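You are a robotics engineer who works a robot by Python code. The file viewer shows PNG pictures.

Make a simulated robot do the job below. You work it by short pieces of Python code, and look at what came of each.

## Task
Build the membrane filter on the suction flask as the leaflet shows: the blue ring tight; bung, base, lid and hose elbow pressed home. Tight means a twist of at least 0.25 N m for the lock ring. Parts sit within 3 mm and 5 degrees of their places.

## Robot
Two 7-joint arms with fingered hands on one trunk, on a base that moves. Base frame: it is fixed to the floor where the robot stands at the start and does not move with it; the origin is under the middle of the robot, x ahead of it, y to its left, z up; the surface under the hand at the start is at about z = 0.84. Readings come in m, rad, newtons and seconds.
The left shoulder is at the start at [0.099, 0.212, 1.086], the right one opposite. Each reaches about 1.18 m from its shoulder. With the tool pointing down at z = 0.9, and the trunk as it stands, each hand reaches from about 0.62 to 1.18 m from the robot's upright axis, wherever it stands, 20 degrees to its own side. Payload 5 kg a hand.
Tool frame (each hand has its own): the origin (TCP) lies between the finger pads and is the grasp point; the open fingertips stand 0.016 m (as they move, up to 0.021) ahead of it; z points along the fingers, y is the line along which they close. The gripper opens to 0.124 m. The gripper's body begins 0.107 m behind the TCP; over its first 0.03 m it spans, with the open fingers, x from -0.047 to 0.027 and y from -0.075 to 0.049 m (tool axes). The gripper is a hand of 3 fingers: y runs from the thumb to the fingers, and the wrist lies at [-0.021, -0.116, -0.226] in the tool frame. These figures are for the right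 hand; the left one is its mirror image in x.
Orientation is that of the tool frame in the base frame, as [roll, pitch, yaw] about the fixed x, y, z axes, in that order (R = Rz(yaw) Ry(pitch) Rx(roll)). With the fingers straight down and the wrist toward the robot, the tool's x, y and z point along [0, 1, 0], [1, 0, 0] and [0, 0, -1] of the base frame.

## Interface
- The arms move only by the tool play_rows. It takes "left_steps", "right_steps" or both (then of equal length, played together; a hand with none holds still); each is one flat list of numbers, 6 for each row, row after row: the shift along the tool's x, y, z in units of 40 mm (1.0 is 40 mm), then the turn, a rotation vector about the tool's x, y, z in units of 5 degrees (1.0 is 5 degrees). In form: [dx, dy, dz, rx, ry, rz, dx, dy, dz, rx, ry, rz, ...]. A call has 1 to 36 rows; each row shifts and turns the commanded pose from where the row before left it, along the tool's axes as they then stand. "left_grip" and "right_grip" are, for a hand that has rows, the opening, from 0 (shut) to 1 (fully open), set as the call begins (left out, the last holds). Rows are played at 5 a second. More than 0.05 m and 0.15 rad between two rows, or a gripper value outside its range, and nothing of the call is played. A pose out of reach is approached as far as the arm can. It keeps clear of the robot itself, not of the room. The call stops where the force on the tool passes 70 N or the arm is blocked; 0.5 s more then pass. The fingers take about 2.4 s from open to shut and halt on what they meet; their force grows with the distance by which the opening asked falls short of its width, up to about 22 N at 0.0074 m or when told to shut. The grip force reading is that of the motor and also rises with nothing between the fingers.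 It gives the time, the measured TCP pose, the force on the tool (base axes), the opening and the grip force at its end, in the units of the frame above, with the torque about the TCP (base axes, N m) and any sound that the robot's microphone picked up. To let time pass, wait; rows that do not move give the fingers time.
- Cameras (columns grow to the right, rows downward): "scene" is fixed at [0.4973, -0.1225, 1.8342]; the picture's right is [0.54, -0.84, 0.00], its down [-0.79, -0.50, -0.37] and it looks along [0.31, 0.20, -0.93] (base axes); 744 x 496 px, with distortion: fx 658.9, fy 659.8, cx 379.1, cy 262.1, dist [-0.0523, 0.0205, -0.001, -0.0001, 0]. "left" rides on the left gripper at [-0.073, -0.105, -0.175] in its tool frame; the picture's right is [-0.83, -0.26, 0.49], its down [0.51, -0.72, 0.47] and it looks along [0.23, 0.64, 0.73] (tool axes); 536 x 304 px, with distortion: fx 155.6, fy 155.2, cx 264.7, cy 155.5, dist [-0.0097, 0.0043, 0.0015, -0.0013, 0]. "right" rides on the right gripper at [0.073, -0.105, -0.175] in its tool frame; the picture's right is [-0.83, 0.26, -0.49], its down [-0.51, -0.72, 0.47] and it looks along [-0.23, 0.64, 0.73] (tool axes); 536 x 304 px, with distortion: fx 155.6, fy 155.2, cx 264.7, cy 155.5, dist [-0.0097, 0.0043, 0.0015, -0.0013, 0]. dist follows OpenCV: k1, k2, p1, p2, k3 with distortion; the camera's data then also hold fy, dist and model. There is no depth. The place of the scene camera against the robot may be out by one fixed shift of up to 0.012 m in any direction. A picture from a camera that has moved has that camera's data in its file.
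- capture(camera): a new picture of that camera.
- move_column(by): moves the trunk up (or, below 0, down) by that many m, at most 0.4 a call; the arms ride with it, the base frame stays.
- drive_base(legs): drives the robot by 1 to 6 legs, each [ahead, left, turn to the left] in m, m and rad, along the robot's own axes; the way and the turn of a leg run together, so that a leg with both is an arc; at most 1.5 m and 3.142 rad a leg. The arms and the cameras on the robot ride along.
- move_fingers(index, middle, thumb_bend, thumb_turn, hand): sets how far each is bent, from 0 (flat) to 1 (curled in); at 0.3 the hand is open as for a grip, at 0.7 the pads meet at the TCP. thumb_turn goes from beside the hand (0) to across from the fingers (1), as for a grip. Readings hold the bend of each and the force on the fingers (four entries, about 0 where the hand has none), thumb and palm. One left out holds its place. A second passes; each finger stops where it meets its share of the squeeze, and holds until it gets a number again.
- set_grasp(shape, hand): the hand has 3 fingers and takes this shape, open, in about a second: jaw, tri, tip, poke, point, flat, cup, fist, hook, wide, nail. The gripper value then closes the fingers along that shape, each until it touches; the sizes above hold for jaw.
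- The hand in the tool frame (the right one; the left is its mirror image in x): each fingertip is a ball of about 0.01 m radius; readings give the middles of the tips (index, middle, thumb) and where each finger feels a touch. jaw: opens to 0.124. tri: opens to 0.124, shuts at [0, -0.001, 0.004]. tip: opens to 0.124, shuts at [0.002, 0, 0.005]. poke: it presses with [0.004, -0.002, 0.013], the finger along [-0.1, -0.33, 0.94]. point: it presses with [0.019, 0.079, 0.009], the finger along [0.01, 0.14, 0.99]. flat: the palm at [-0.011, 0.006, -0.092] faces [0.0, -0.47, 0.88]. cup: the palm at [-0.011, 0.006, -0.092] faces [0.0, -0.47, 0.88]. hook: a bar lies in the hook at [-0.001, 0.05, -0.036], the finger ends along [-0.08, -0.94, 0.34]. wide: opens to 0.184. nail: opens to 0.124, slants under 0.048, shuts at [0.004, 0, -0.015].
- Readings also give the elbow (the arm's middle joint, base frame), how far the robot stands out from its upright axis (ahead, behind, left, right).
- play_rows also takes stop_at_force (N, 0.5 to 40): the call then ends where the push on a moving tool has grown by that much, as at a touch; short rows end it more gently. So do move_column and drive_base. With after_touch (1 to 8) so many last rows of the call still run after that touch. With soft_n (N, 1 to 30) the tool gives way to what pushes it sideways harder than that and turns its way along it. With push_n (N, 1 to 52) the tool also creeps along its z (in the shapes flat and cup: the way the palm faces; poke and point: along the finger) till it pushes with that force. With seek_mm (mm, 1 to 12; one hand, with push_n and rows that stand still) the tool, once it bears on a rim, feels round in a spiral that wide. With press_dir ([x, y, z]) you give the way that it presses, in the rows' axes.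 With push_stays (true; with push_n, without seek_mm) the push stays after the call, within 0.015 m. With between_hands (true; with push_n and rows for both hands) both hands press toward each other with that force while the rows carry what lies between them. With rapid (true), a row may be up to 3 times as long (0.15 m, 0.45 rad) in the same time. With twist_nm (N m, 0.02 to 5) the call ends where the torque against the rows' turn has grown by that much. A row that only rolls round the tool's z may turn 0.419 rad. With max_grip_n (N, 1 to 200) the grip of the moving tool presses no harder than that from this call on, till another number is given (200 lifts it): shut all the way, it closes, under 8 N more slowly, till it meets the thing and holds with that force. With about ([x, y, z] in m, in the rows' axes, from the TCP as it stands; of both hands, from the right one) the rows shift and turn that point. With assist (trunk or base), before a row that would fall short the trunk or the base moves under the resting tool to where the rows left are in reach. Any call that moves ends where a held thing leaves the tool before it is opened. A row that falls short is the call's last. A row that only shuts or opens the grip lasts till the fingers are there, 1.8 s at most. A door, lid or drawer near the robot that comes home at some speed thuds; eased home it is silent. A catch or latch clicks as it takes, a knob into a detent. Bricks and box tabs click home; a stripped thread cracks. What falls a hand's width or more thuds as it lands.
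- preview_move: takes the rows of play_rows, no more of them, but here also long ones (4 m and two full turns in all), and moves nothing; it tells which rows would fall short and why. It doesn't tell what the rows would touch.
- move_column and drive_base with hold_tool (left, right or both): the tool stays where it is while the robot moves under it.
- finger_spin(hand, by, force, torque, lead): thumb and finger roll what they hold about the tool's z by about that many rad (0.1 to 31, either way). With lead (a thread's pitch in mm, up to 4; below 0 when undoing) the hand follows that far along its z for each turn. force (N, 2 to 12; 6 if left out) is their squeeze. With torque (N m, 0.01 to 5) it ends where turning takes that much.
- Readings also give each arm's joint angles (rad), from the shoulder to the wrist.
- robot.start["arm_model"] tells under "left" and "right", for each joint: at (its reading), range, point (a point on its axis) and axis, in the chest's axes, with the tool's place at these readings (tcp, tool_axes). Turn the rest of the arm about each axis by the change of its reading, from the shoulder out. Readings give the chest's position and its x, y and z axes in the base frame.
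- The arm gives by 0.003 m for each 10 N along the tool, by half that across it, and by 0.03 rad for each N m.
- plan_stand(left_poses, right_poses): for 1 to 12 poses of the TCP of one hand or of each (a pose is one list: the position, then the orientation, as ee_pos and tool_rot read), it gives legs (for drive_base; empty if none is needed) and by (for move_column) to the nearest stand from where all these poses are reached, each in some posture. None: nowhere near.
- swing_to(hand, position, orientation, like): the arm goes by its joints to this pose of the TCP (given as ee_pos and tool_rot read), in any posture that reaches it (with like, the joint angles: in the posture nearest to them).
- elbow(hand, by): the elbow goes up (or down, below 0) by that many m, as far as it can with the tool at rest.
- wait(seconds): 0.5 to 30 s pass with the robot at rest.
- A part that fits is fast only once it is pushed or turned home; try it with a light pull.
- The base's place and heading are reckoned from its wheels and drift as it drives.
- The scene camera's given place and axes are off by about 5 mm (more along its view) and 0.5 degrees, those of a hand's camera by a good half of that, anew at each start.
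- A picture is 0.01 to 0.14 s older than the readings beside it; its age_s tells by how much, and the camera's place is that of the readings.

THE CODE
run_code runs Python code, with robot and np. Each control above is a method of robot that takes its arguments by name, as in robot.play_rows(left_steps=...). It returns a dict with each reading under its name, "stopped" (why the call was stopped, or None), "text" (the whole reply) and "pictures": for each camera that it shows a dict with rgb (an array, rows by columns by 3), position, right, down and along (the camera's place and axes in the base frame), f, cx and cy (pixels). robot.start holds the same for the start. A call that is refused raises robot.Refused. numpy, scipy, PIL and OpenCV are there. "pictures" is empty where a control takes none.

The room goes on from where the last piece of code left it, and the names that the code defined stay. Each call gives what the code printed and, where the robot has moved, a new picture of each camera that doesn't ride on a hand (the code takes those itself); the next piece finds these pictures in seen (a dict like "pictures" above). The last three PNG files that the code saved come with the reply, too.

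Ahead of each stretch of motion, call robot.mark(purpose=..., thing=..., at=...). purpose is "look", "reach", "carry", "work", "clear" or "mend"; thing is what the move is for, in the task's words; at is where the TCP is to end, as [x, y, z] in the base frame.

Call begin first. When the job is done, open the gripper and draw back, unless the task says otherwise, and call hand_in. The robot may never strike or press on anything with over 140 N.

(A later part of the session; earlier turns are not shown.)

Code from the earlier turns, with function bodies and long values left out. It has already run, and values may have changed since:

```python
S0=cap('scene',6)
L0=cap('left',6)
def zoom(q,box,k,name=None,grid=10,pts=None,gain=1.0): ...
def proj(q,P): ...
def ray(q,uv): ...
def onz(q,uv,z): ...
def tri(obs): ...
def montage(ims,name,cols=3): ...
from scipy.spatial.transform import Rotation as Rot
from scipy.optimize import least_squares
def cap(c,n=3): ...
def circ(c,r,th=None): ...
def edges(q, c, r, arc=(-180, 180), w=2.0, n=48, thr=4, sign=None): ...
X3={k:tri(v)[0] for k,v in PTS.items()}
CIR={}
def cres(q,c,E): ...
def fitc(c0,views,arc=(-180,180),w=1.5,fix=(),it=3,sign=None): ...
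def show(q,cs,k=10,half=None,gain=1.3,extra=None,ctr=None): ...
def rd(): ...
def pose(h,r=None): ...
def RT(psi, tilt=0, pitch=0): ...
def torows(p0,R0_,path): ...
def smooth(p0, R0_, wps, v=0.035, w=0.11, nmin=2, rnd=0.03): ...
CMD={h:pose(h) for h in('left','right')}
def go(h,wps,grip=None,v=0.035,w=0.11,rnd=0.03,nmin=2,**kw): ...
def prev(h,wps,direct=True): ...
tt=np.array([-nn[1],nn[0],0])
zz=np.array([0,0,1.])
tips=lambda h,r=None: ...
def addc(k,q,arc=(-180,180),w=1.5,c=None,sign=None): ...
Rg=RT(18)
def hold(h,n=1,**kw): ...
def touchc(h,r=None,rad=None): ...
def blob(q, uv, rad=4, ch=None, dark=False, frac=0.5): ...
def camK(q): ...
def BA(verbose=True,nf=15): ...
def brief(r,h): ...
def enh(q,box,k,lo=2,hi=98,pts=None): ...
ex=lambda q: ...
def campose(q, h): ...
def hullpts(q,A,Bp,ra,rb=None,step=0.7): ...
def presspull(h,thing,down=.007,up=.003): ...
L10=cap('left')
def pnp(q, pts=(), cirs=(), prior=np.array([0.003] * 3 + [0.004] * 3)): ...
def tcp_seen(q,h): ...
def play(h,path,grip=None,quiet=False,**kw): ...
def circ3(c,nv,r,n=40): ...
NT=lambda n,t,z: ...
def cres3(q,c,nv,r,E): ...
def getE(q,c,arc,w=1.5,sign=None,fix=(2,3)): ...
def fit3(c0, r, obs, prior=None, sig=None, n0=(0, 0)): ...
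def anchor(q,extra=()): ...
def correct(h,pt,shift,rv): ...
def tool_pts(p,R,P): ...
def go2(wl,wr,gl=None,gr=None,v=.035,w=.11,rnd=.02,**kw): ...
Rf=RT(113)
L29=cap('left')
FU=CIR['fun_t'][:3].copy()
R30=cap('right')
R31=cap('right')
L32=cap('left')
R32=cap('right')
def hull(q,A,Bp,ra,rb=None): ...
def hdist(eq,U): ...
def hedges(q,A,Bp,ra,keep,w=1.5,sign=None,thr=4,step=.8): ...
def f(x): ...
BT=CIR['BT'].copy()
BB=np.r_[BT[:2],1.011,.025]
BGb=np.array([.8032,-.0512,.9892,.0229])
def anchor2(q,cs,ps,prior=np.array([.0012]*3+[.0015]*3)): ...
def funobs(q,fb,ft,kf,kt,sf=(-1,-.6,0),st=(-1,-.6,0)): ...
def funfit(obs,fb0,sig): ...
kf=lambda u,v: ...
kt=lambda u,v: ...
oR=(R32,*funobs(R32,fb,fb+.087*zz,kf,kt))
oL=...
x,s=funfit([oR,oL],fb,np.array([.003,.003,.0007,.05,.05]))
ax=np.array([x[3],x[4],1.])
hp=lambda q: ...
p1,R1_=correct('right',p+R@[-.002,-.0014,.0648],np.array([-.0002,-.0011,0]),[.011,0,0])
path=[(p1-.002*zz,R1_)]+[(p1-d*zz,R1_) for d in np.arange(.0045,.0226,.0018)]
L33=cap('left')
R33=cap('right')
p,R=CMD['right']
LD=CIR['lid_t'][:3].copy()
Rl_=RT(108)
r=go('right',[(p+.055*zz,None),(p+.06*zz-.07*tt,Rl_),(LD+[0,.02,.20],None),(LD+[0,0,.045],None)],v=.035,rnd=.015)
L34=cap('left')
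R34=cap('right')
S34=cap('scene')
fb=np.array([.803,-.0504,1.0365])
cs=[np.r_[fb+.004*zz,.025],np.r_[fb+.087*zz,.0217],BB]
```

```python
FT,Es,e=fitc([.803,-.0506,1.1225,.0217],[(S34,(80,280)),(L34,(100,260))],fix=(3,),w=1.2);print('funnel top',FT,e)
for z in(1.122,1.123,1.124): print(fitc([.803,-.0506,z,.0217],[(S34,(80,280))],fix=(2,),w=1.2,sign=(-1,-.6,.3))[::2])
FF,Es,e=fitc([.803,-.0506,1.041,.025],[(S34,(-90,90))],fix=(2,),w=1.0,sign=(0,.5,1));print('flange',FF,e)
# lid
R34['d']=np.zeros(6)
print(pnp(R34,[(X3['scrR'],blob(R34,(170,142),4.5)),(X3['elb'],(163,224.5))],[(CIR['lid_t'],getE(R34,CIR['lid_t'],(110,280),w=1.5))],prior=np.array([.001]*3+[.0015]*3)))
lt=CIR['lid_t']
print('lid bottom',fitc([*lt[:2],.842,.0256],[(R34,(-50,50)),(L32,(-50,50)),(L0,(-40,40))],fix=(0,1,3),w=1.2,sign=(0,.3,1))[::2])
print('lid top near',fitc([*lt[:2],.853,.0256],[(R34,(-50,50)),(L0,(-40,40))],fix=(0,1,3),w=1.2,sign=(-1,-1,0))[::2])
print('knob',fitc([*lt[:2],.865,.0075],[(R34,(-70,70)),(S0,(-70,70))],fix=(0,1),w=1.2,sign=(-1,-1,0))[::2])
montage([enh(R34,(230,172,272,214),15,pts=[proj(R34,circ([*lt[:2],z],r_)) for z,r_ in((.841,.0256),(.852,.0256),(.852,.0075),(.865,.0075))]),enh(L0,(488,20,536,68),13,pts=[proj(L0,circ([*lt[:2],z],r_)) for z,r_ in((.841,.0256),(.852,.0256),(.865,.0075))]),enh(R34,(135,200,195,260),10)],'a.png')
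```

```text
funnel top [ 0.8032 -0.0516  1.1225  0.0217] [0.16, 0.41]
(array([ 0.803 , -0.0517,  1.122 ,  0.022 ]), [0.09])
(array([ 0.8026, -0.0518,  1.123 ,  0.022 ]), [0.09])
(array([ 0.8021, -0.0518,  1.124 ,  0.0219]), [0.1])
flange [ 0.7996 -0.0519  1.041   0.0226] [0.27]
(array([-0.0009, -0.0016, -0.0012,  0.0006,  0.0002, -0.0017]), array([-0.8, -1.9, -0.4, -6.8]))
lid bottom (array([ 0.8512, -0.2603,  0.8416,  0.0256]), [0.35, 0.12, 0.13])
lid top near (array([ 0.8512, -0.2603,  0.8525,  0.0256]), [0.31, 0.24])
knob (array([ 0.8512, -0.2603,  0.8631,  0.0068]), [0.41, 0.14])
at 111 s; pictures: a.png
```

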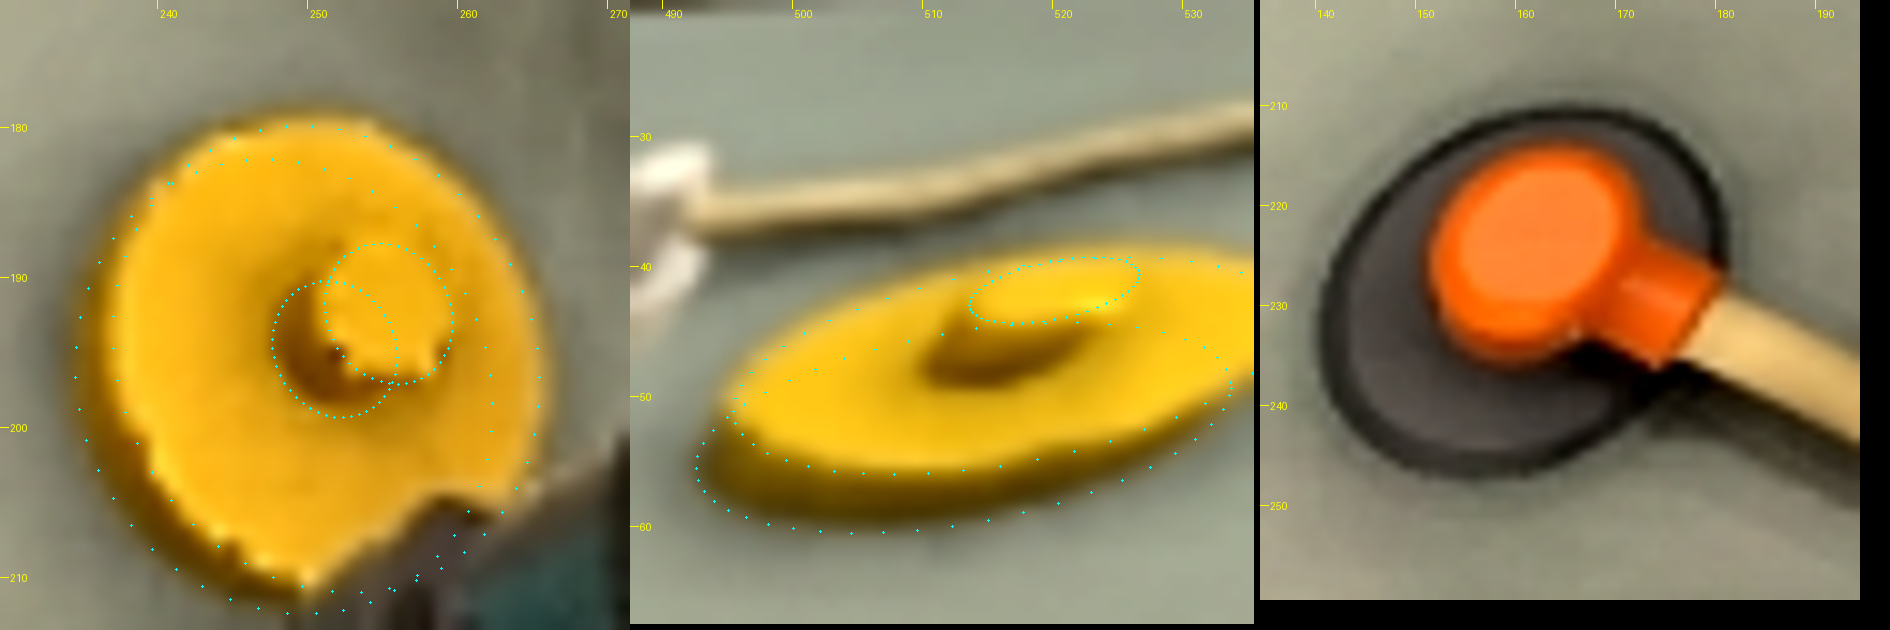

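```python
FT=np.array([.8029,-.0516,1.1227,.0217])
pa,Ra=tcp_seen(L32,'left');print(pa,Rot.from_matrix(Ra).as_euler('xyz',degrees=True),CMD['left'][0])
CMD['left']=(pa,Rot.from_euler('xyz',[-179.75,-.1,17.85],degrees=True).as_matrix())
ro=np.array([.0026,-.0004,0])
hv=FT[:3]-Rg@ro;hv[2]=1.160
robot.mark(purpose='carry',thing='blue ring',at=[hv[0],hv[1],1.055])
r=go('left',[(hv+.085*tt+.012*zz,Rg),(hv+.02*tt+.012*zz,None),(hv,None)],v=.03,rnd=.012)
L35=cap('left');S35=cap('scene')
p,R=campose(L35,'left');rt=p+R@(ro+[0,0,-.0014]);print(p,rt,touchc('left'))
cs=[np.r_[rt,.0221],np.r_[rt,.03],np.r_[rt-.03*zz,.03],FT]
montage([show(L35,cs,12,40,gain=1.5),show(S35,cs,12,40,gain=1.4)],'a.png')
```

```text
[0.7633 0.1305 1.0634] [-179.8419   -0.2106   17.7293] [0.7624 0.1292 1.065 ]
left t 113.7 | p [ 0.7997 -0.0515  1.1609] rpy [179.9  -0.2  17.8] F [1.0, 0.4, 0.1] T [0.05, 0.03, -0.02] w 0.0519 gf 12.0
   tips [[-0.0079, 0.0348, 0.0061], [0.0147, 0.0349, 0.0057], [-0.0016, -0.0378, 0.0033]] ff [8.2, 4.1, 0.1, 0.0, 11.7, 0.0] touch [[-0.0076, 0.0274, 0.005], [0.0134, 0.0281, 0.0053], [0.0009, -0.0293, 0.003]]
   NOTE ["left joints allow a turn about the tool's z of: [1.222, -3.142]"]
[ 0.8005 -0.0532  1.162 ] [ 0.8029 -0.0521  1.1634] [0.0038 0.0001 0.0296]
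at 114 s; pictures: scene, a.png
```

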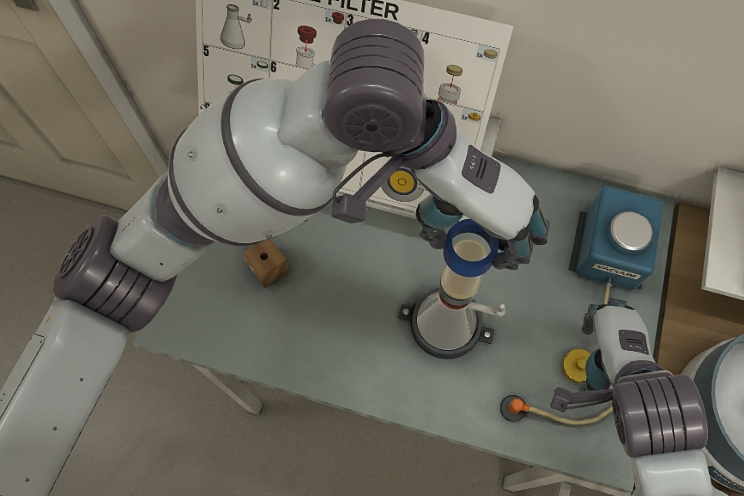

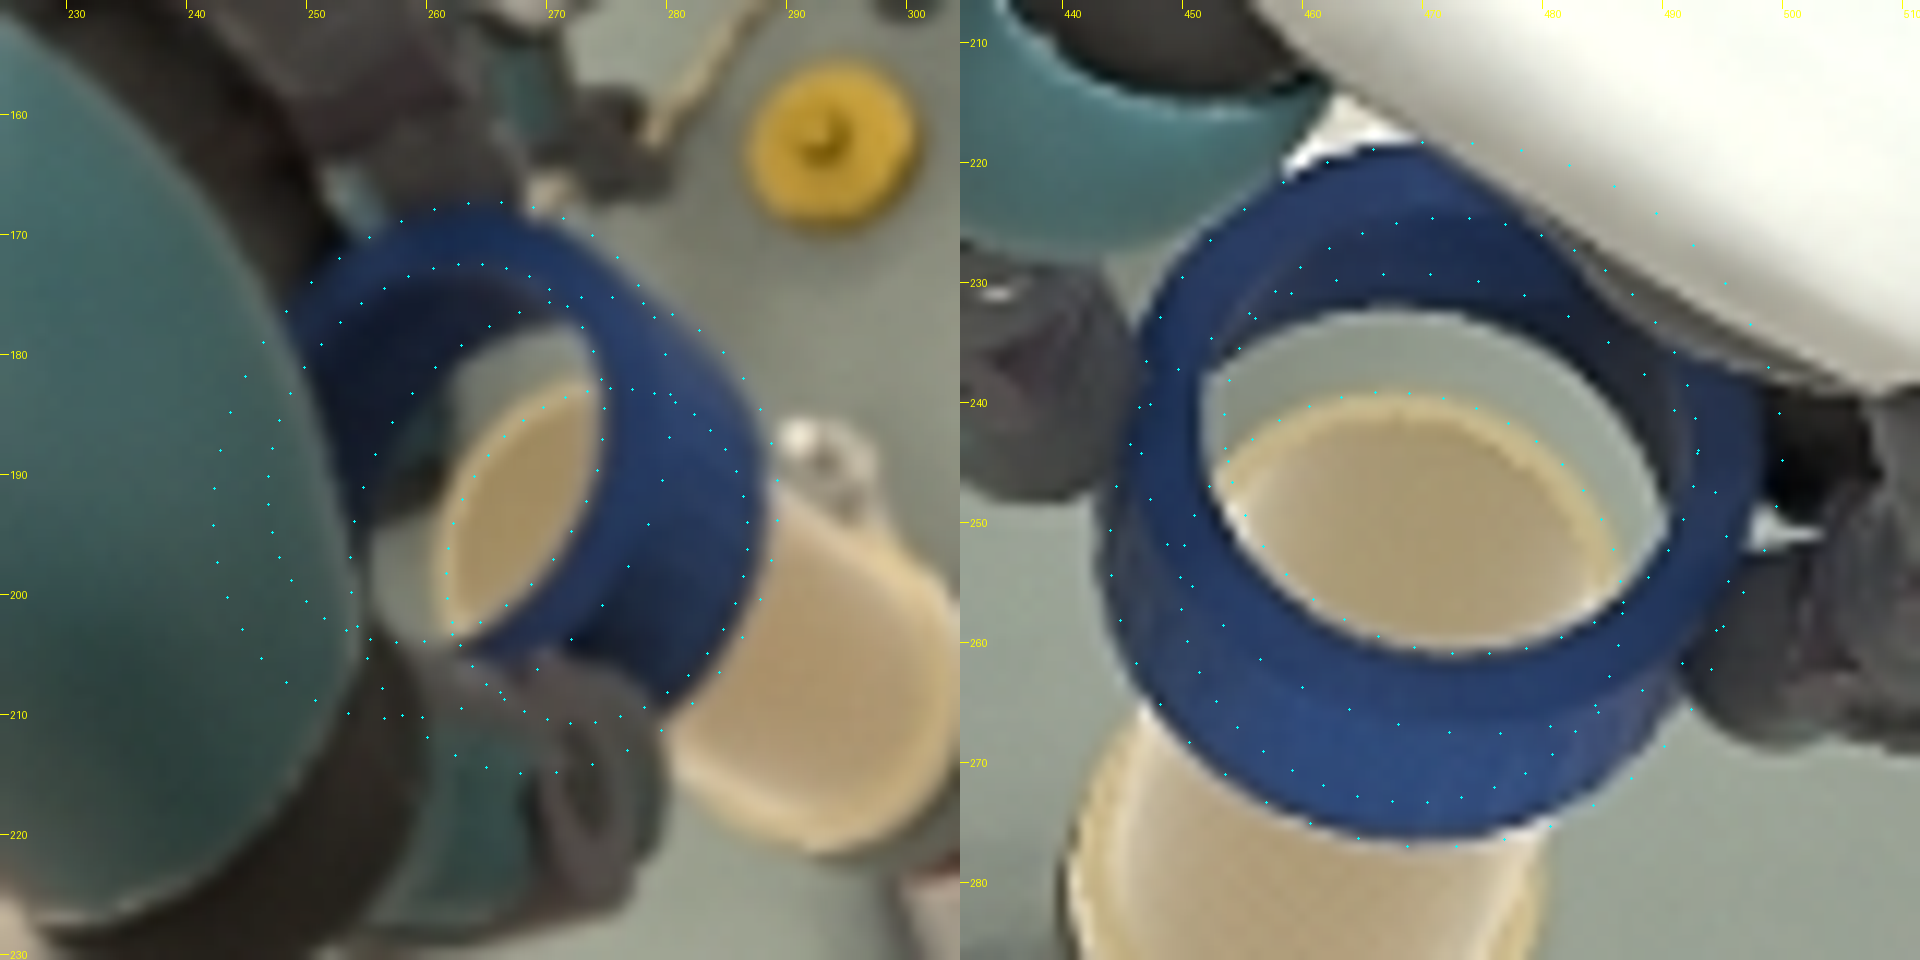

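```python
RG=CIR['ring_i'][:3]
print('outer bottom',fitc([*RG[:2],.841,.03],[(S0,(-70,70)),(L10,(-70,70)),(L29,(-10,70))],fix=(0,1),w=1.2,sign=(1,1,.3))[::2])
print('outer top',fitc([*RG[:2],RG[2],.03],[(S0,(100,260)),(L10,(100,260)),(L29,(100,200))],fix=(0,1,2),w=1.2,sign=(1,1,0))[::2])
L35['d']=np.zeros(6)
print(pnp(L35,[(X3['nip'],blob(L35,(291.2,186.8),2.2)),(X3['scrR'],blob(L35,proj(L35,X3['scrR'])[0],3)),(X3['scrL'],blob(L35,proj(L35,X3['scrL'])[0],3))],[(FT,edges(L35,FT[:3],FT[3],(135,225),w=2,sign=(-1,-.6,0))),(CIR['lid_t'],getE(L35,CIR['lid_t'],(100,260),w=2))],prior=np.array([.001]*3+[.0015]*3)),tcp_seen(L35,'left')[0])
blue=(1,1,.4)
def ringobs(q,c,arcs):
    o=[]
    for (dz,rr,arc,sgn) in arcs:
        E=edges(q,np.array(c)+dz*zz,rr,arc,w=1.8,sign=sgn,n=72,thr=10)
        if len(E)>2:o.append((q,E,dz,rr))
    return o
nb=(-1,-1,-.4)
oS=ringobs(S35,rt,[(0,.0221,(-65,65),nb),(-.0292,.03,(-65,55),blue),(-.0292,.0256,(125,235),nb),(0,.03,(195,235),blue)])
oL=ringobs(L35,rt,[(0,.0221,(-10,60),nb),(-.0292,.03,(-25,70),blue),(-.0292,.0256,(125,160),nb)])
for o in(oS,oL,oS+oL):
    x,s=fit3(rt,0,o,sig=np.array([.003,.003,.002,.1,.1]));print(x,s)
nv=np.array([x[3],x[4],1.])
print([(round(cres3(q,x[:3]+dz*nv,nv,rr,E).mean(),2),len(E)) for q,E,dz,rr in oS+oL])
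montage([enh(L35,(235,160,295,220),15,pts=[o[1][:,:2] for o in oL]),enh(S35,(438,212,502,282),13,pts=[o[1][:,:2] for o in oS])],'a.png')
```

```text
outer bottom (array([0.5915, 0.2857, 0.8404, 0.0299]), [0.13, 0.15, 0.13])
outer top (array([0.5915, 0.2857, 0.8702, 0.03  ]), [0.12, 0.11, 0.11])
(array([ 0.0017,  0.0015,  0.0007,  0.0012,  0.0004, -0.0007]), array([-0.3, -0.8, -1.1,  1. , -0.8, -0.2])) [ 0.7999 -0.0521  1.1599]
[ 0.8026 -0.0505  1.1618 -0.0128  0.0028] [0.0005 0.0002 0.0012 0.0036 0.0052]
[ 0.802  -0.0502  1.1629 -0.0301  0.0049] [0.0006 0.0005 0.0013 0.0074 0.0095]
[ 0.8024 -0.0505  1.1621 -0.0167  0.007 ] [0.0002 0.0001 0.0003 0.0027 0.0043]
[(np.float64(-0.06), 25), (np.float64(-0.01), 24), (np.float64(-0.03), 22), (np.float64(-0.18), 7), (np.float64(0.1), 11), (np.float64(-0.03), 19), (np.float64(0.07), 7)]
at 114 s; pictures: a.png
```

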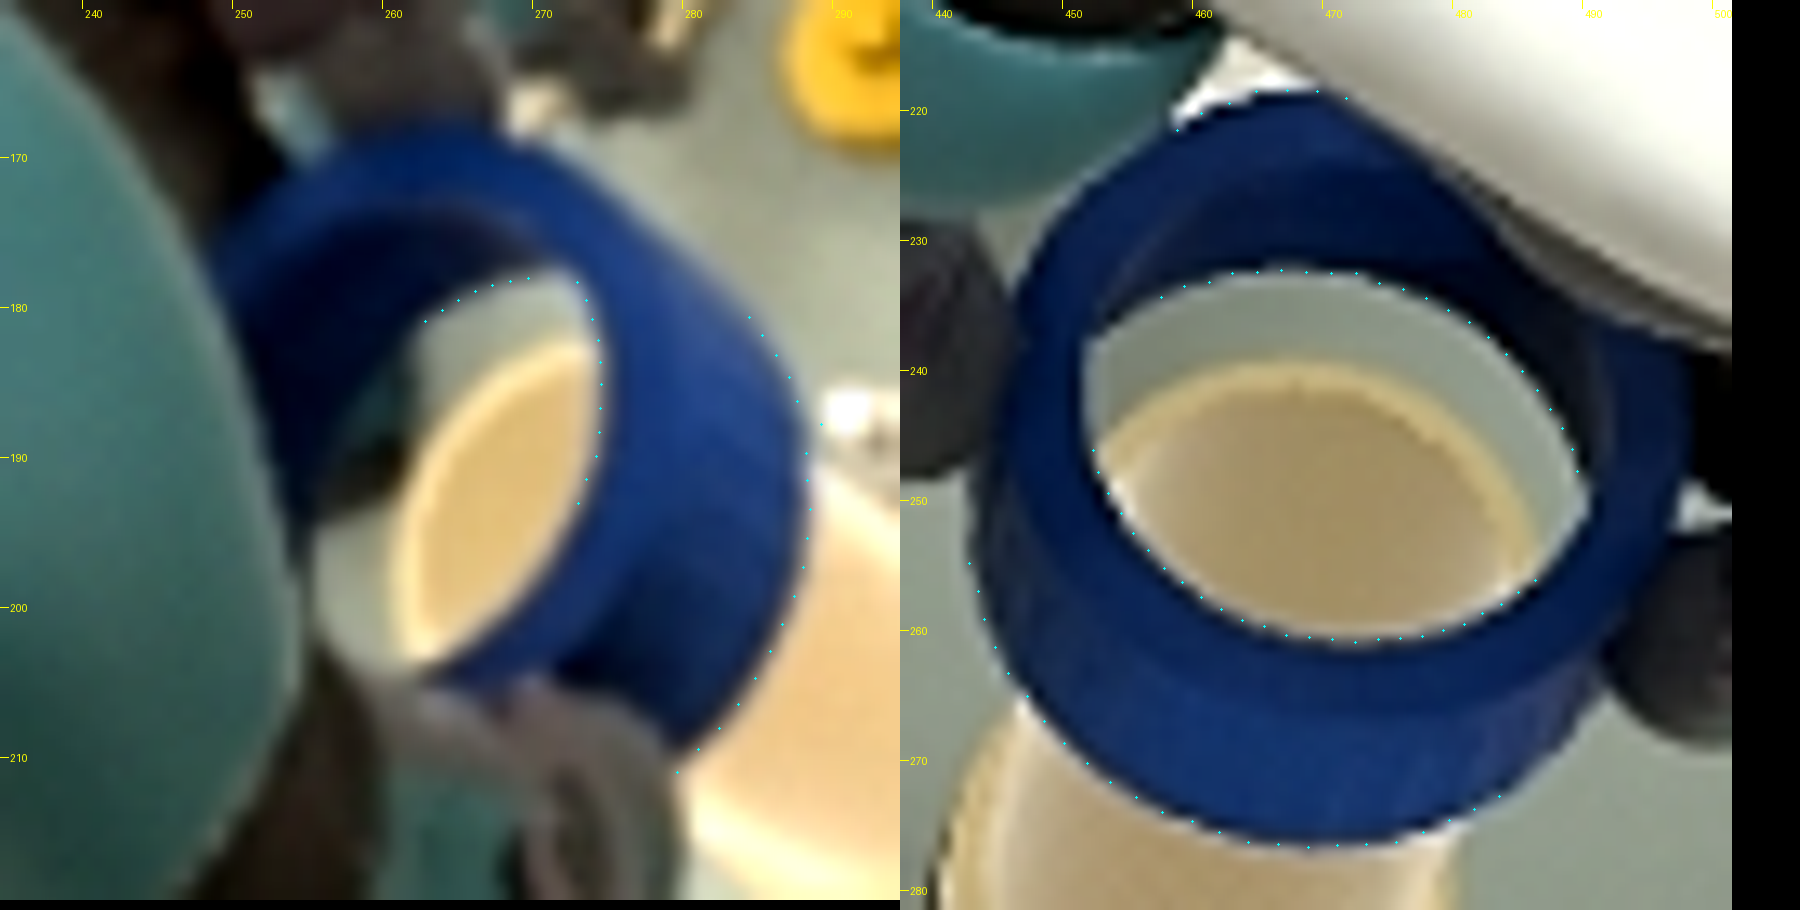

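```python
p,R=CMD['left']
p1,R1_=correct('left',p+R@[.003,0,0],np.array([.0005,-.0011,0]),[.003,.01,0])
path=[(p1-d*zz,R1_) for d in(.003,.008,.013,.018,.022,.025)]
r=play('left',path,stop_at_force=2)
def ringfit(rt,Lq,Sq,far=False,nip=True):
    oS=ringobs(Sq,rt,[(0,.0221,(-65,65),nb),(-.0296,.03,(-65,55),blue),(0,.03,(195,235),blue)])
    oL=ringobs(Lq,rt,[(0,.0221,(-10,60),nb),(-.0296,.03,(-25,70),blue)])
    return fit3(rt,0,oS+oL,sig=np.array([.003,.003,.002,.03,.03])),oS,oL
def anchorL(q,use=('nip','scrR','scrL'),cs=()):
    q['d']=np.zeros(6);rad={'nip':2.2,'scrR':3,'scrL':3}
    return pnp(q,[(X3[k],blob(q,proj(q,X3[k])[0],rad[k])) for k in use],[(CIR['lid_t'],getE(q,CIR['lid_t'],(100,260),w=2))]+list(cs),prior=np.array([.001]*3+[.0015]*3))
L36=cap('left');S36=cap('scene')
print(anchorL(L36,('scrR','scrL')))
p,R=tcp_seen(L36,'left');rt=p+R@[.003,-.0005,-.002];print(p,rt)
(x,s),oS,oL=ringfit(rt,L36,S36);print(x,s)
print('funnel',fitc(FT,[(S36,(130,230))],fix=(2,3),w=1.2,sign=(-1,-.6,-.3))[::2],fitc(FT,[(L36,(130,190))],fix=(2,3),w=1.2,sign=(-1,-.6,-.3))[::2])
cs=[np.r_[x[:3],.0221],np.r_[x[:3]-.0296*zz,.03],FT]
montage([show(L36,cs,12,36,gain=1.5),show(S36,cs,12,36,gain=1.4)],'a.png')
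```

```text
left t 115.3 | p [ 0.801  -0.0524  1.1347] rpy [-179.7    0.4   17.7] F [-0.3, -0.8, -1.0] T [-0.01, 0.01, 0.02] w 0.0519 gf 11.9
   tips [[-0.0079, 0.0348, 0.0061], [0.0147, 0.0349, 0.0057], [-0.0016, -0.0378, 0.0033]] ff [8.1, 4.1, 0.1, 0.0, 11.7, 0.0] touch [[-0.0075, 0.0283, 0.0051], [0.0129, 0.0278, 0.0051], [0.0011, -0.0301, 0.0029]]
   NOTE ["left joints allow a turn about the tool's z of: [1.222, -3.142]"]
(array([-0.0006,  0.0003,  0.0004,  0.0002,  0.0004, -0.0006]), array([-0.8,  0.5, -0.5, -0.3]))
[ 0.7999 -0.0536  1.1346] [ 0.8026 -0.0522  1.1366]
[ 0.8024 -0.0525  1.1362 -0.0088  0.0002] [0.0002 0.0001 0.0005 0.0046 0.007 ]
funnel (array([ 0.8031, -0.0518,  1.1227,  0.0217]), [0.08]) (array([ 0.8039, -0.0515,  1.1227,  0.0217]), [0.0])
at 115 s; pictures: scene, a.png
```

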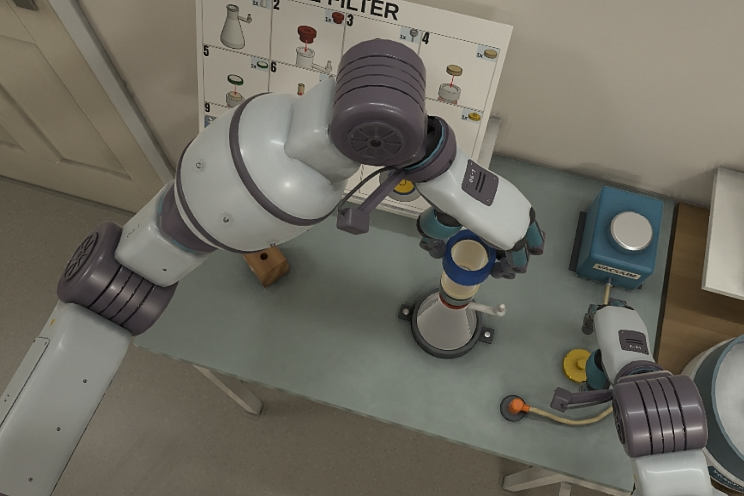

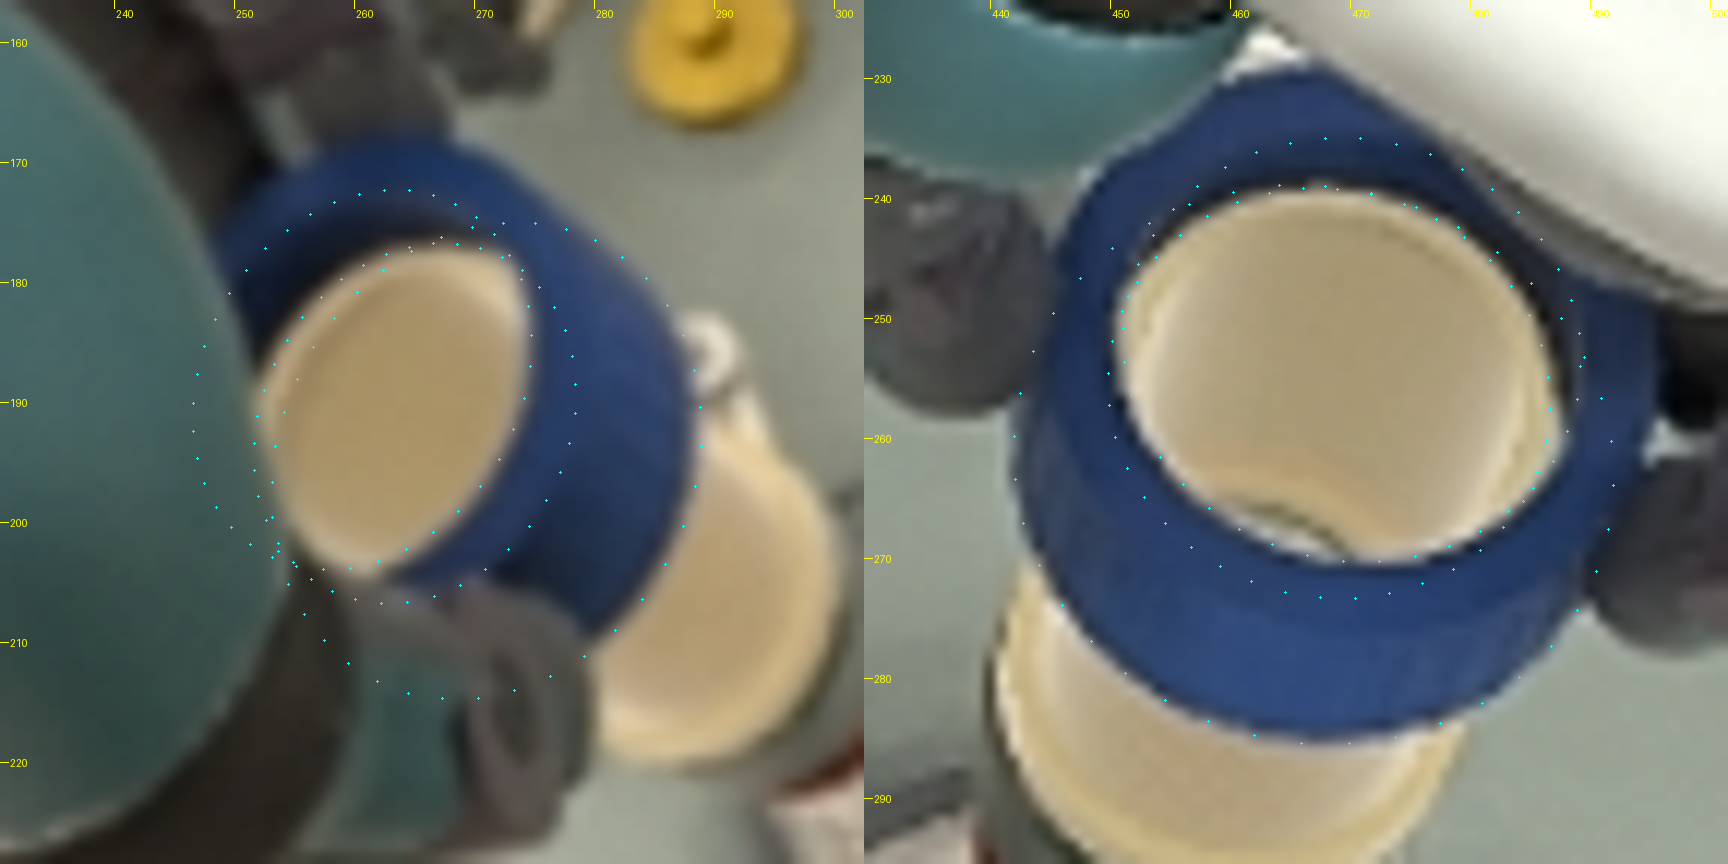

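```python
p,R=CMD['left']
p1=p+np.array([.0006,.0008,0])
ds=np.r_[.002,.005,.008,.011,.014,.017,np.arange(.021,.0581,.0046)]
path=[(p1-d*zz+np.array([-.0002,.0008,0])*max(0,d-.015)/.043,R) for d in ds]
r=play('left',path,stop_at_force=2.5)
L37=cap('left');S37=cap('scene')
print(anchorL(L37,('scrR','scrL')))
p,R=tcp_seen(L37,'left');rt=p+R@[.003,-.0005,-.002];print(p,rt)
cs=[np.r_[rt,.0221],np.r_[rt-.0296*zz,.03],FT,BB]
montage([show(L37,cs,10,45,gain=1.5),show(S37,cs,10,45,gain=1.4)],'a.png')
```

```text
left t 118.9 | p [ 0.8007 -0.0514  1.0767] rpy [-179.7    0.4   17.7] F [0.5, 0.2, 0.2] T [0.0, -0.01, 0.01] w 0.0519 gf 11.7
   tips [[-0.0079, 0.0348, 0.0061], [0.0147, 0.0349, 0.0057], [-0.0016, -0.0378, 0.0033]] ff [8.1, 4.2, 0.0, 0.1, 11.6, 0.1] touch [[-0.0067, 0.0279, 0.0058], [0.0139, 0.0285, 0.0062], [0.0007, -0.0304, 0.0032]]
   NOTE ["left joints allow a turn about the tool's z of: [1.396, -3.316]"]
(array([-0.0005,  0.0001,  0.0003, -0.0001,  0.0001, -0.0006]), array([-0.5,  0.6, -0.7, -0.2]))
[ 0.8004 -0.0524  1.0764] [ 0.8031 -0.0511  1.0783]
at 119 s; pictures: scene, a.png
```

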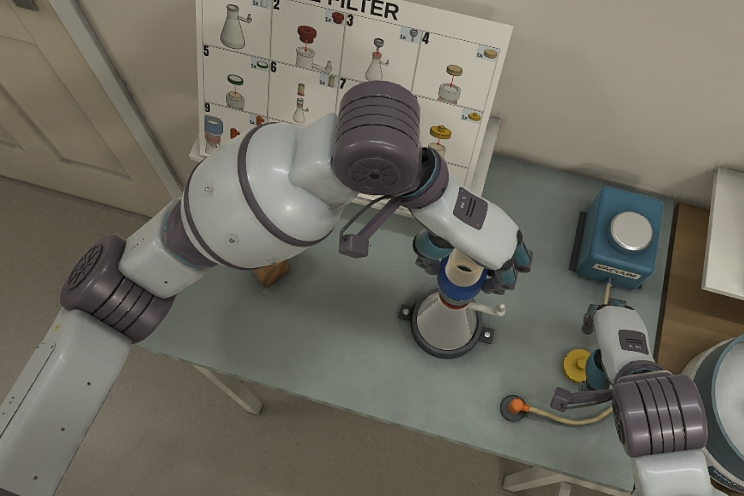

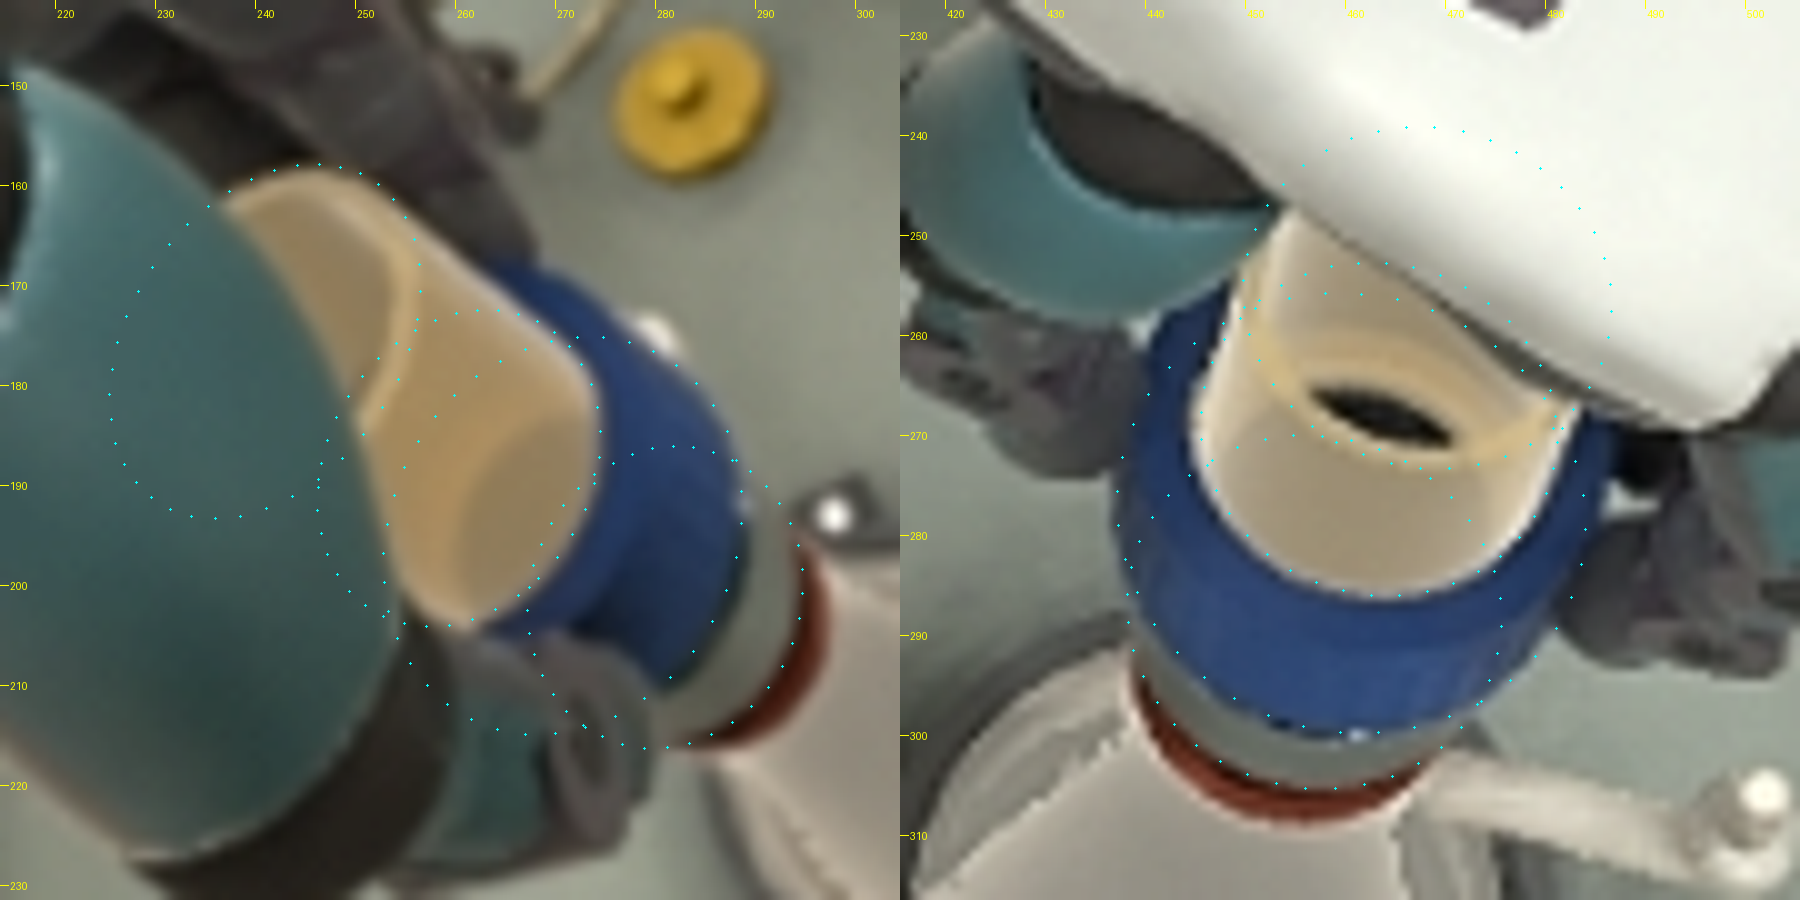

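```python
(x,s),oS,oL=ringfit(rt,L37,S37);print(x,s)
p,R=CMD['left']
p1=p+np.r_[np.clip(BT[:2]+[.0002,0]-x[:2],-.001,.001),0];print(p1-p)
path=[(p1-d*zz,R) for d in np.r_[.002,.005,np.arange(.008,.0301,.002)]]
r=play('left',path,stop_at_force=3)
L38=cap('left');S38=cap('scene')
print(anchorL(L38,('scrR','scrL')))
p,R=tcp_seen(L38,'left');rt=p+R@[.003,-.0005,-.002];print(p,rt)
(x,s),oS,oL=ringfit(rt,L38,S38);print(x,s)
cs=[np.r_[x[:3],.0221],np.r_[x[:3]-.0296*zz,.03],FT,BB]
montage([show(L38,cs,10,45,gain=1.5),show(S38,cs,10,45,gain=1.4)],'a.png')
```

```text
[ 0.8031 -0.0506  1.0768  0.0149 -0.0266] [0.0003 0.0001 0.0006 0.0059 0.0083]
[-0.0003 -0.0002  0.    ]
left t 121.7 | p [ 0.8    -0.0526  1.0569] rpy [-179.7    0.4   17.7] F [0.4, -1.4, 1.2] T [-0.01, -0.04, 0.01] w 0.0521 gf 12.3
   tips [[-0.0079, 0.0348, 0.0061], [0.0147, 0.0349, 0.0057], [0.0, -0.038, 0.0019]] ff [7.5, 4.4, 0.0, 0.0, 11.3, 0.1] touch [[-0.0074, 0.028, 0.0043], [0.014, 0.0277, 0.0052], [0.0014, -0.0304, 0.0028]]
   NOTE ["left joints allow a turn about the tool's z of: [1.571, -3.491]", "stopped in row 12 (left hand): the force on the tool changed by as much as was asked; the commanded pose now lies on the row's line, as far along as the tool got"]
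(array([-0.0006,  0.0005,  0.0011,  0.0003,  0.0001, -0.0008]), array([-1. ,  1. , -0.9, -0.7]))
[ 0.7992 -0.0527  1.0566] [ 0.802  -0.0513  1.0586]
[ 0.8012 -0.0509  1.0599 -0.0206  0.0069] [0.0002 0.0001 0.0005 0.0062 0.0083]
at 122 s; pictures: scene, a.png
```

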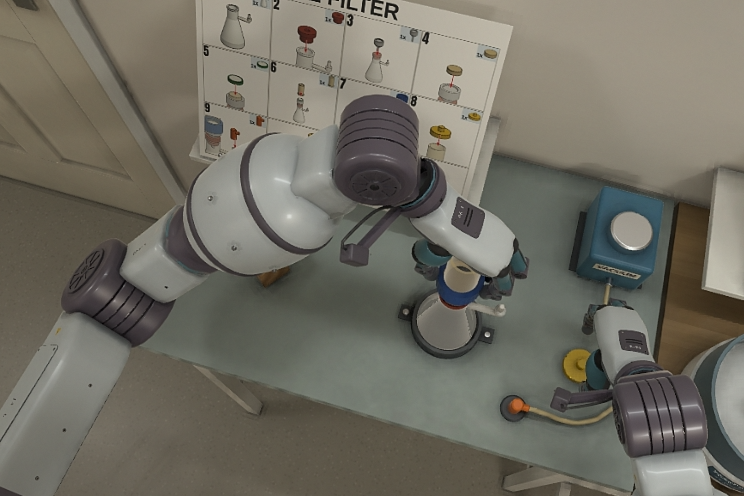

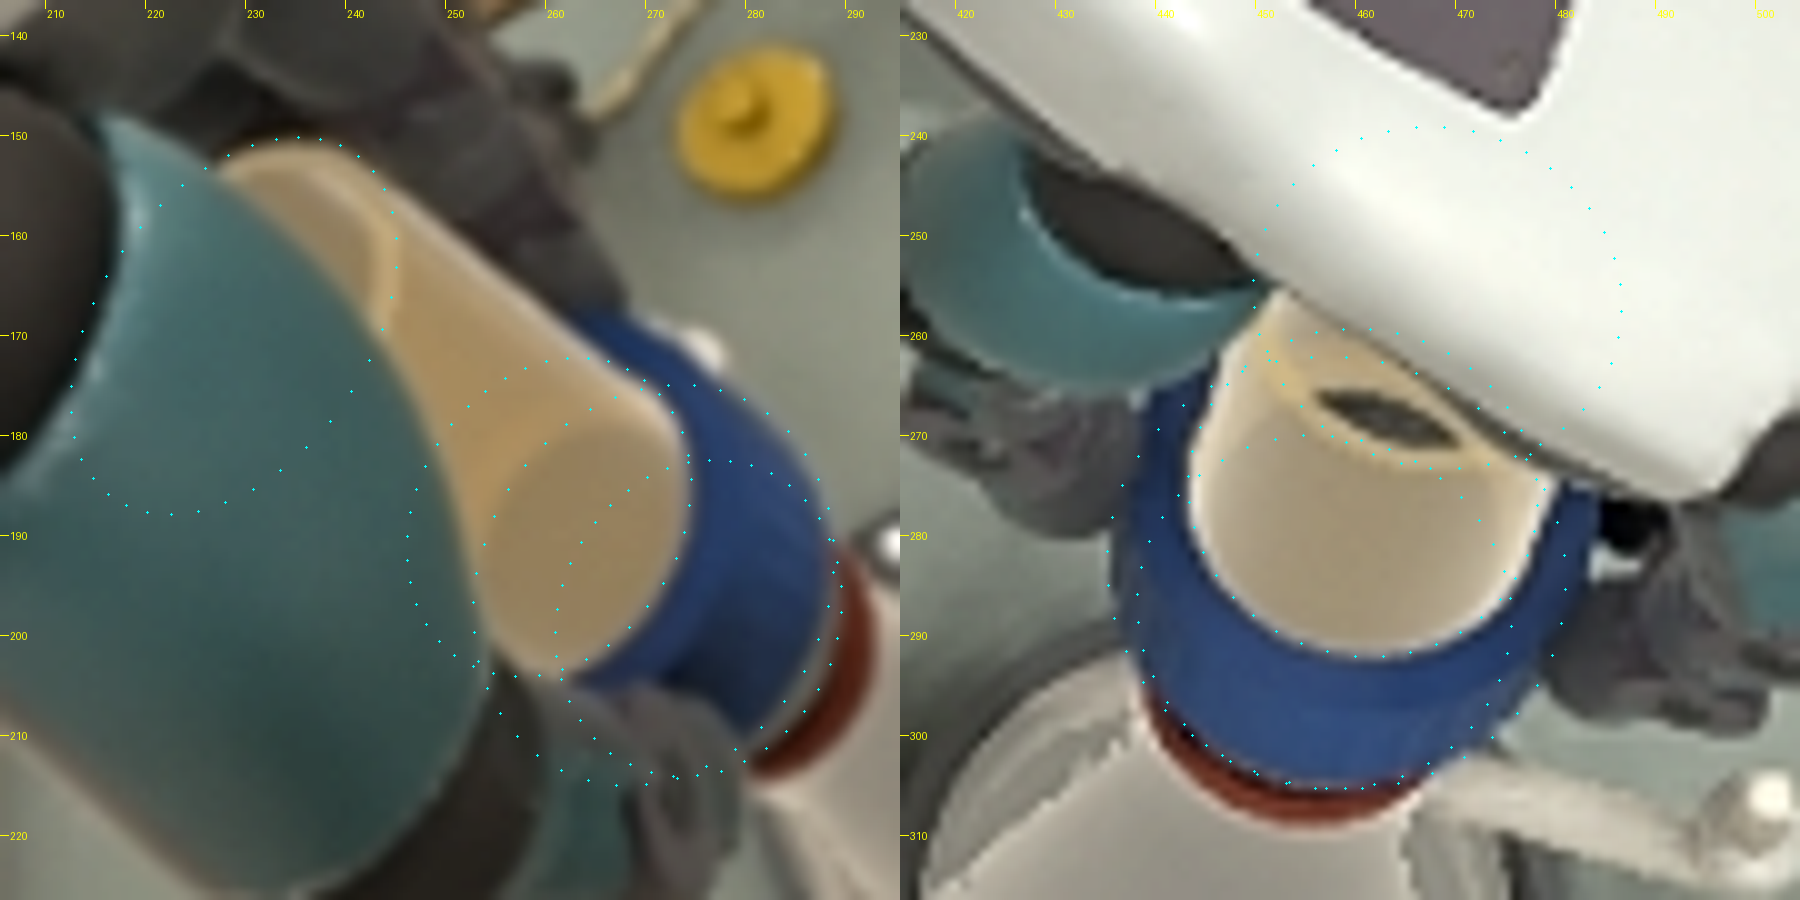

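```python
ro=np.array([.003,-.0005,0])
def turnpath(h,deg,step,dz=0,off=None):
    p,R=CMD[h];c=p+R@(ro if off is None else off);n=int(np.ceil(abs(deg)/step));out=[]
    for i in range(1,n+1):
        Q=Rot.from_euler('z',-deg*i/n,degrees=True).as_matrix()   # positive = clockwise from above
        out.append((c+Q@(p-c)+np.array([0,0,dz*i/n]),Q@R))
    return out
for deg in(120,-210):
    pth=turnpath('left',deg,10)
    print(deg,robot.preview_move(left_steps=torows(*CMD['left'],pth))['text'])
print(r['left_joint angles'])
```

```text
120 left hand would fall short: row 12 (row 12: joint 5, 6 at its end (1 is at the shoulder); short by 0.003 m and 0.157 rad; the last pose is in reach with the trunk moved by 0.05 m; with assist the robot looks for a place from which the rows are in reach)
left fingertips at the last pose, as now bent (base frame): [[0.771, -0.033, 1.051], [0.766, -0.055, 1.051], [0.84, -0.056, 1.054]]
-210 every row is in reach
left fingertips at the last pose, as now bent (base frame): [[0.784, -0.019, 1.051], [0.769, -0.036, 1.051], [0.833, -0.074, 1.054]]
[1.972, 0.297, -0.757, 1.475, 1.391, -1.646, -0.234]
at 122 s; pictures: scene
```

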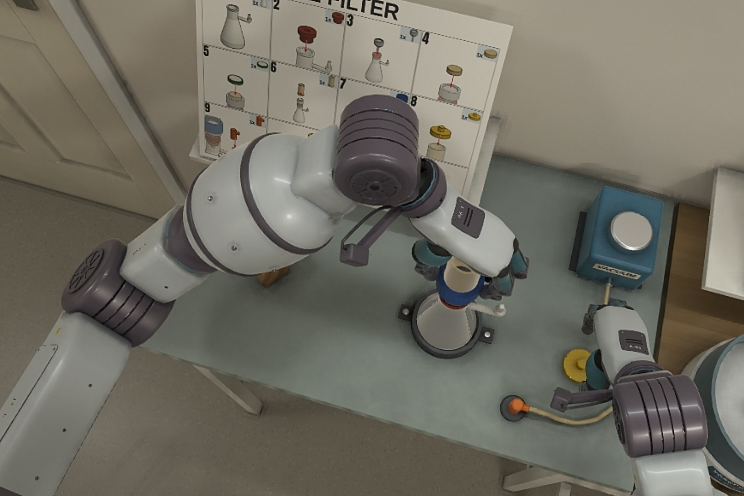

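```python
robot.mark(purpose='work',thing='blue ring',at=CMD['left'][0].tolist())
pth=turnpath('left',80,5)
r=play('left',pth,push_n=4,twist_nm=0.3)
print(r['left_joint angles'])
L39=cap('left');S39=cap('scene');R39=cap('right');print(campose(L39,'left')[0])
montage([zoom(L39,(200,135,320,235),7,gain=1.5),zoom(S39,(410,235,530,335),7,gain=1.4)],'a.png')
```

```text
left t 125.4 | p [ 0.8011 -0.0471  1.0546] rpy [-179.9    0.2  -62.1] F [-1.5, -0.7, 3.4] T [-0.03, 0.08, 0.02] w 0.0517 gf 12.2
   tips [[-0.0092, 0.0353, 0.0056], [0.0159, 0.0352, 0.0051], [0.0, -0.038, 0.0019]] ff [7.6, 4.7, 0.0, 0.1, 10.7, 0.1] touch [[-0.0063, 0.0285, 0.0054], [0.0149, 0.0285, 0.0048], [0.0011, -0.0296, 0.0036]]
   NOTE ["left joints allow a turn about the tool's z of: [0.175, -4.887]"]
[2.309, 0.131, -1.274, 0.855, 2.124, -2.032, -1.67]
[ 0.799  -0.0481  1.0564]
at 125 s; pictures: scene, a.png
```

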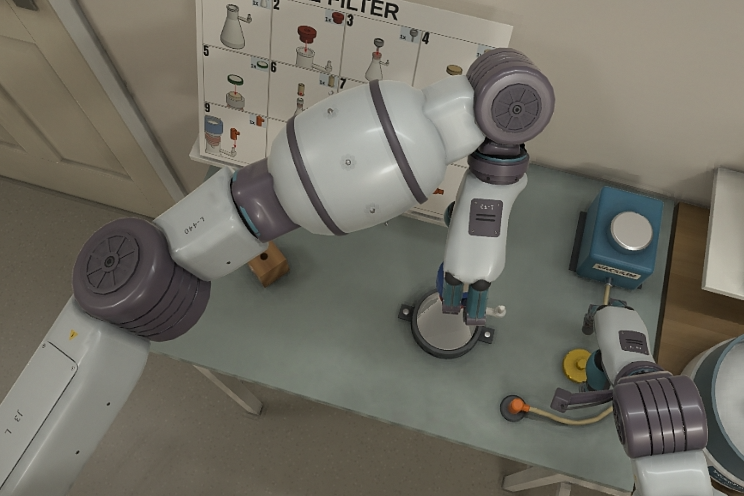

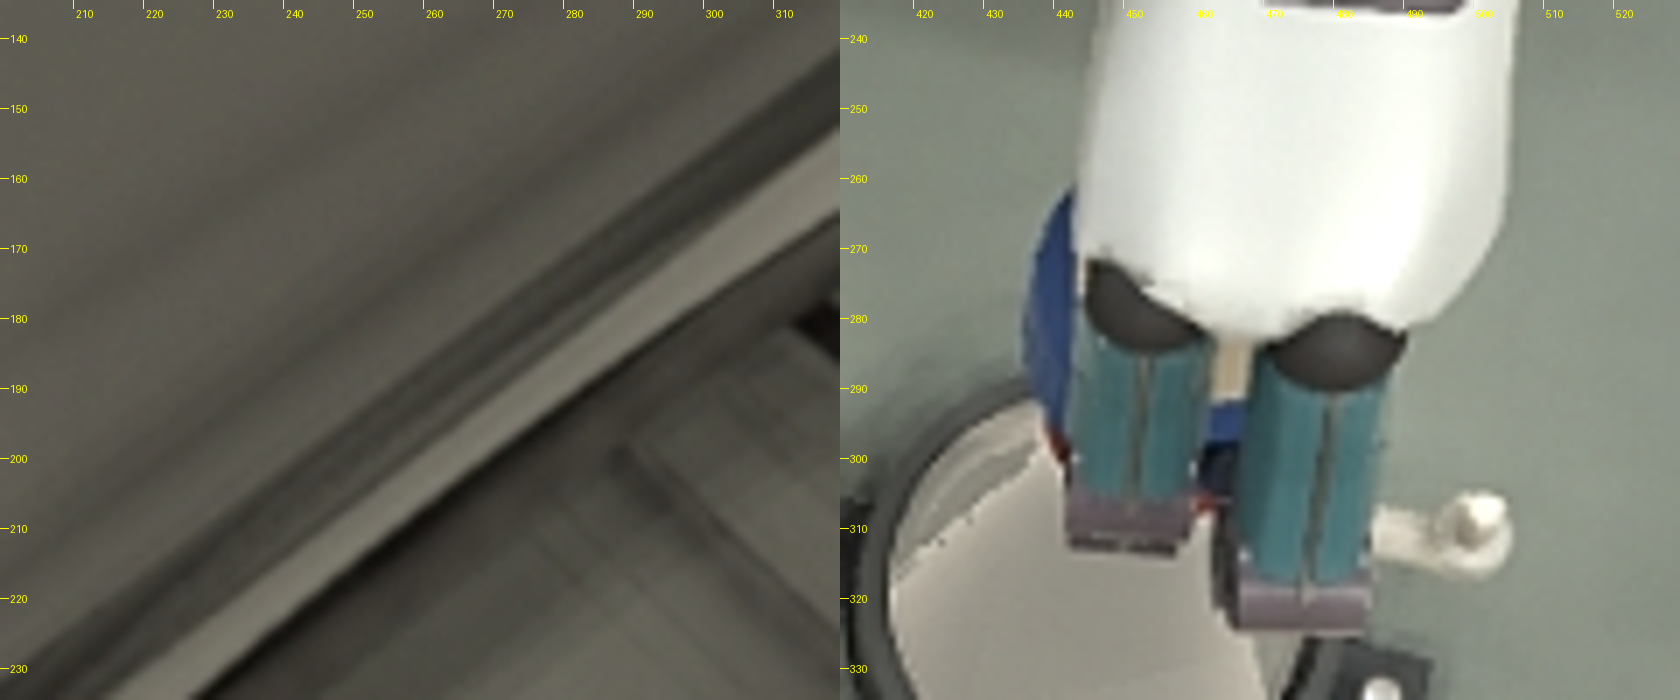

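```python
r=play('left',[(CMD['left'][0]+.002*zz,CMD['left'][1])],grip=.66)
q_=cap('left',1);pa=campose(q_,'left')[0];print(pa)
pm=(pa+pose('left')[0])/2
CMD['left']=(pm,CMD['left'][1])
R=CMD['left'][1];print('centre',pm+R@ro)
pth=turnpath('left',-256,8)
# ease onto the base's axis and the grip height on the way
err=np.r_[BT[:2]-(pm+R@ro)[:2],1.0555-pm[2]];print(err)
n=len(pth);pth=[(p+err*min(1,(i+1)/8),R_) for i,(p,R_) in enumerate(pth)]
print(robot.preview_move(left_steps=torows(*CMD['left'],pth))['text'])
```

```text
left t 126.0 | p [ 0.8015 -0.0473  1.0558] rpy [-179.8    0.3  -62. ] F [-0.3, -0.5, 0.7] T [-0.04, -0.01, 0.03] w 0.0548 gf 0.1
   tips [[-0.0098, 0.0373, 0.005], [0.0157, 0.0372, 0.005], [0.0001, -0.0394, 0.0021]] ff [0.7, 0.6, 0.0, 0.0, 0.3, 0.0] touch [[-0.0067, 0.0289, 0.0053], [0.0135, 0.0281, 0.005], [0.0026, -0.0289, 0.0035]]
   NOTE ["left joints allow a turn about the tool's z of: [0.175, -4.887]"]
[ 0.7996 -0.0476  1.0563]
centre [ 0.8024 -0.0498  1.056 ]
[ 0.0001 -0.0009 -0.0005]
every row is in reach
left fingertips at the last pose, as now bent (base frame): [[0.806, -0.012, 1.051], [0.782, -0.018, 1.05], [0.816, -0.089, 1.052]]
at 126 s; pictures: scene
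```

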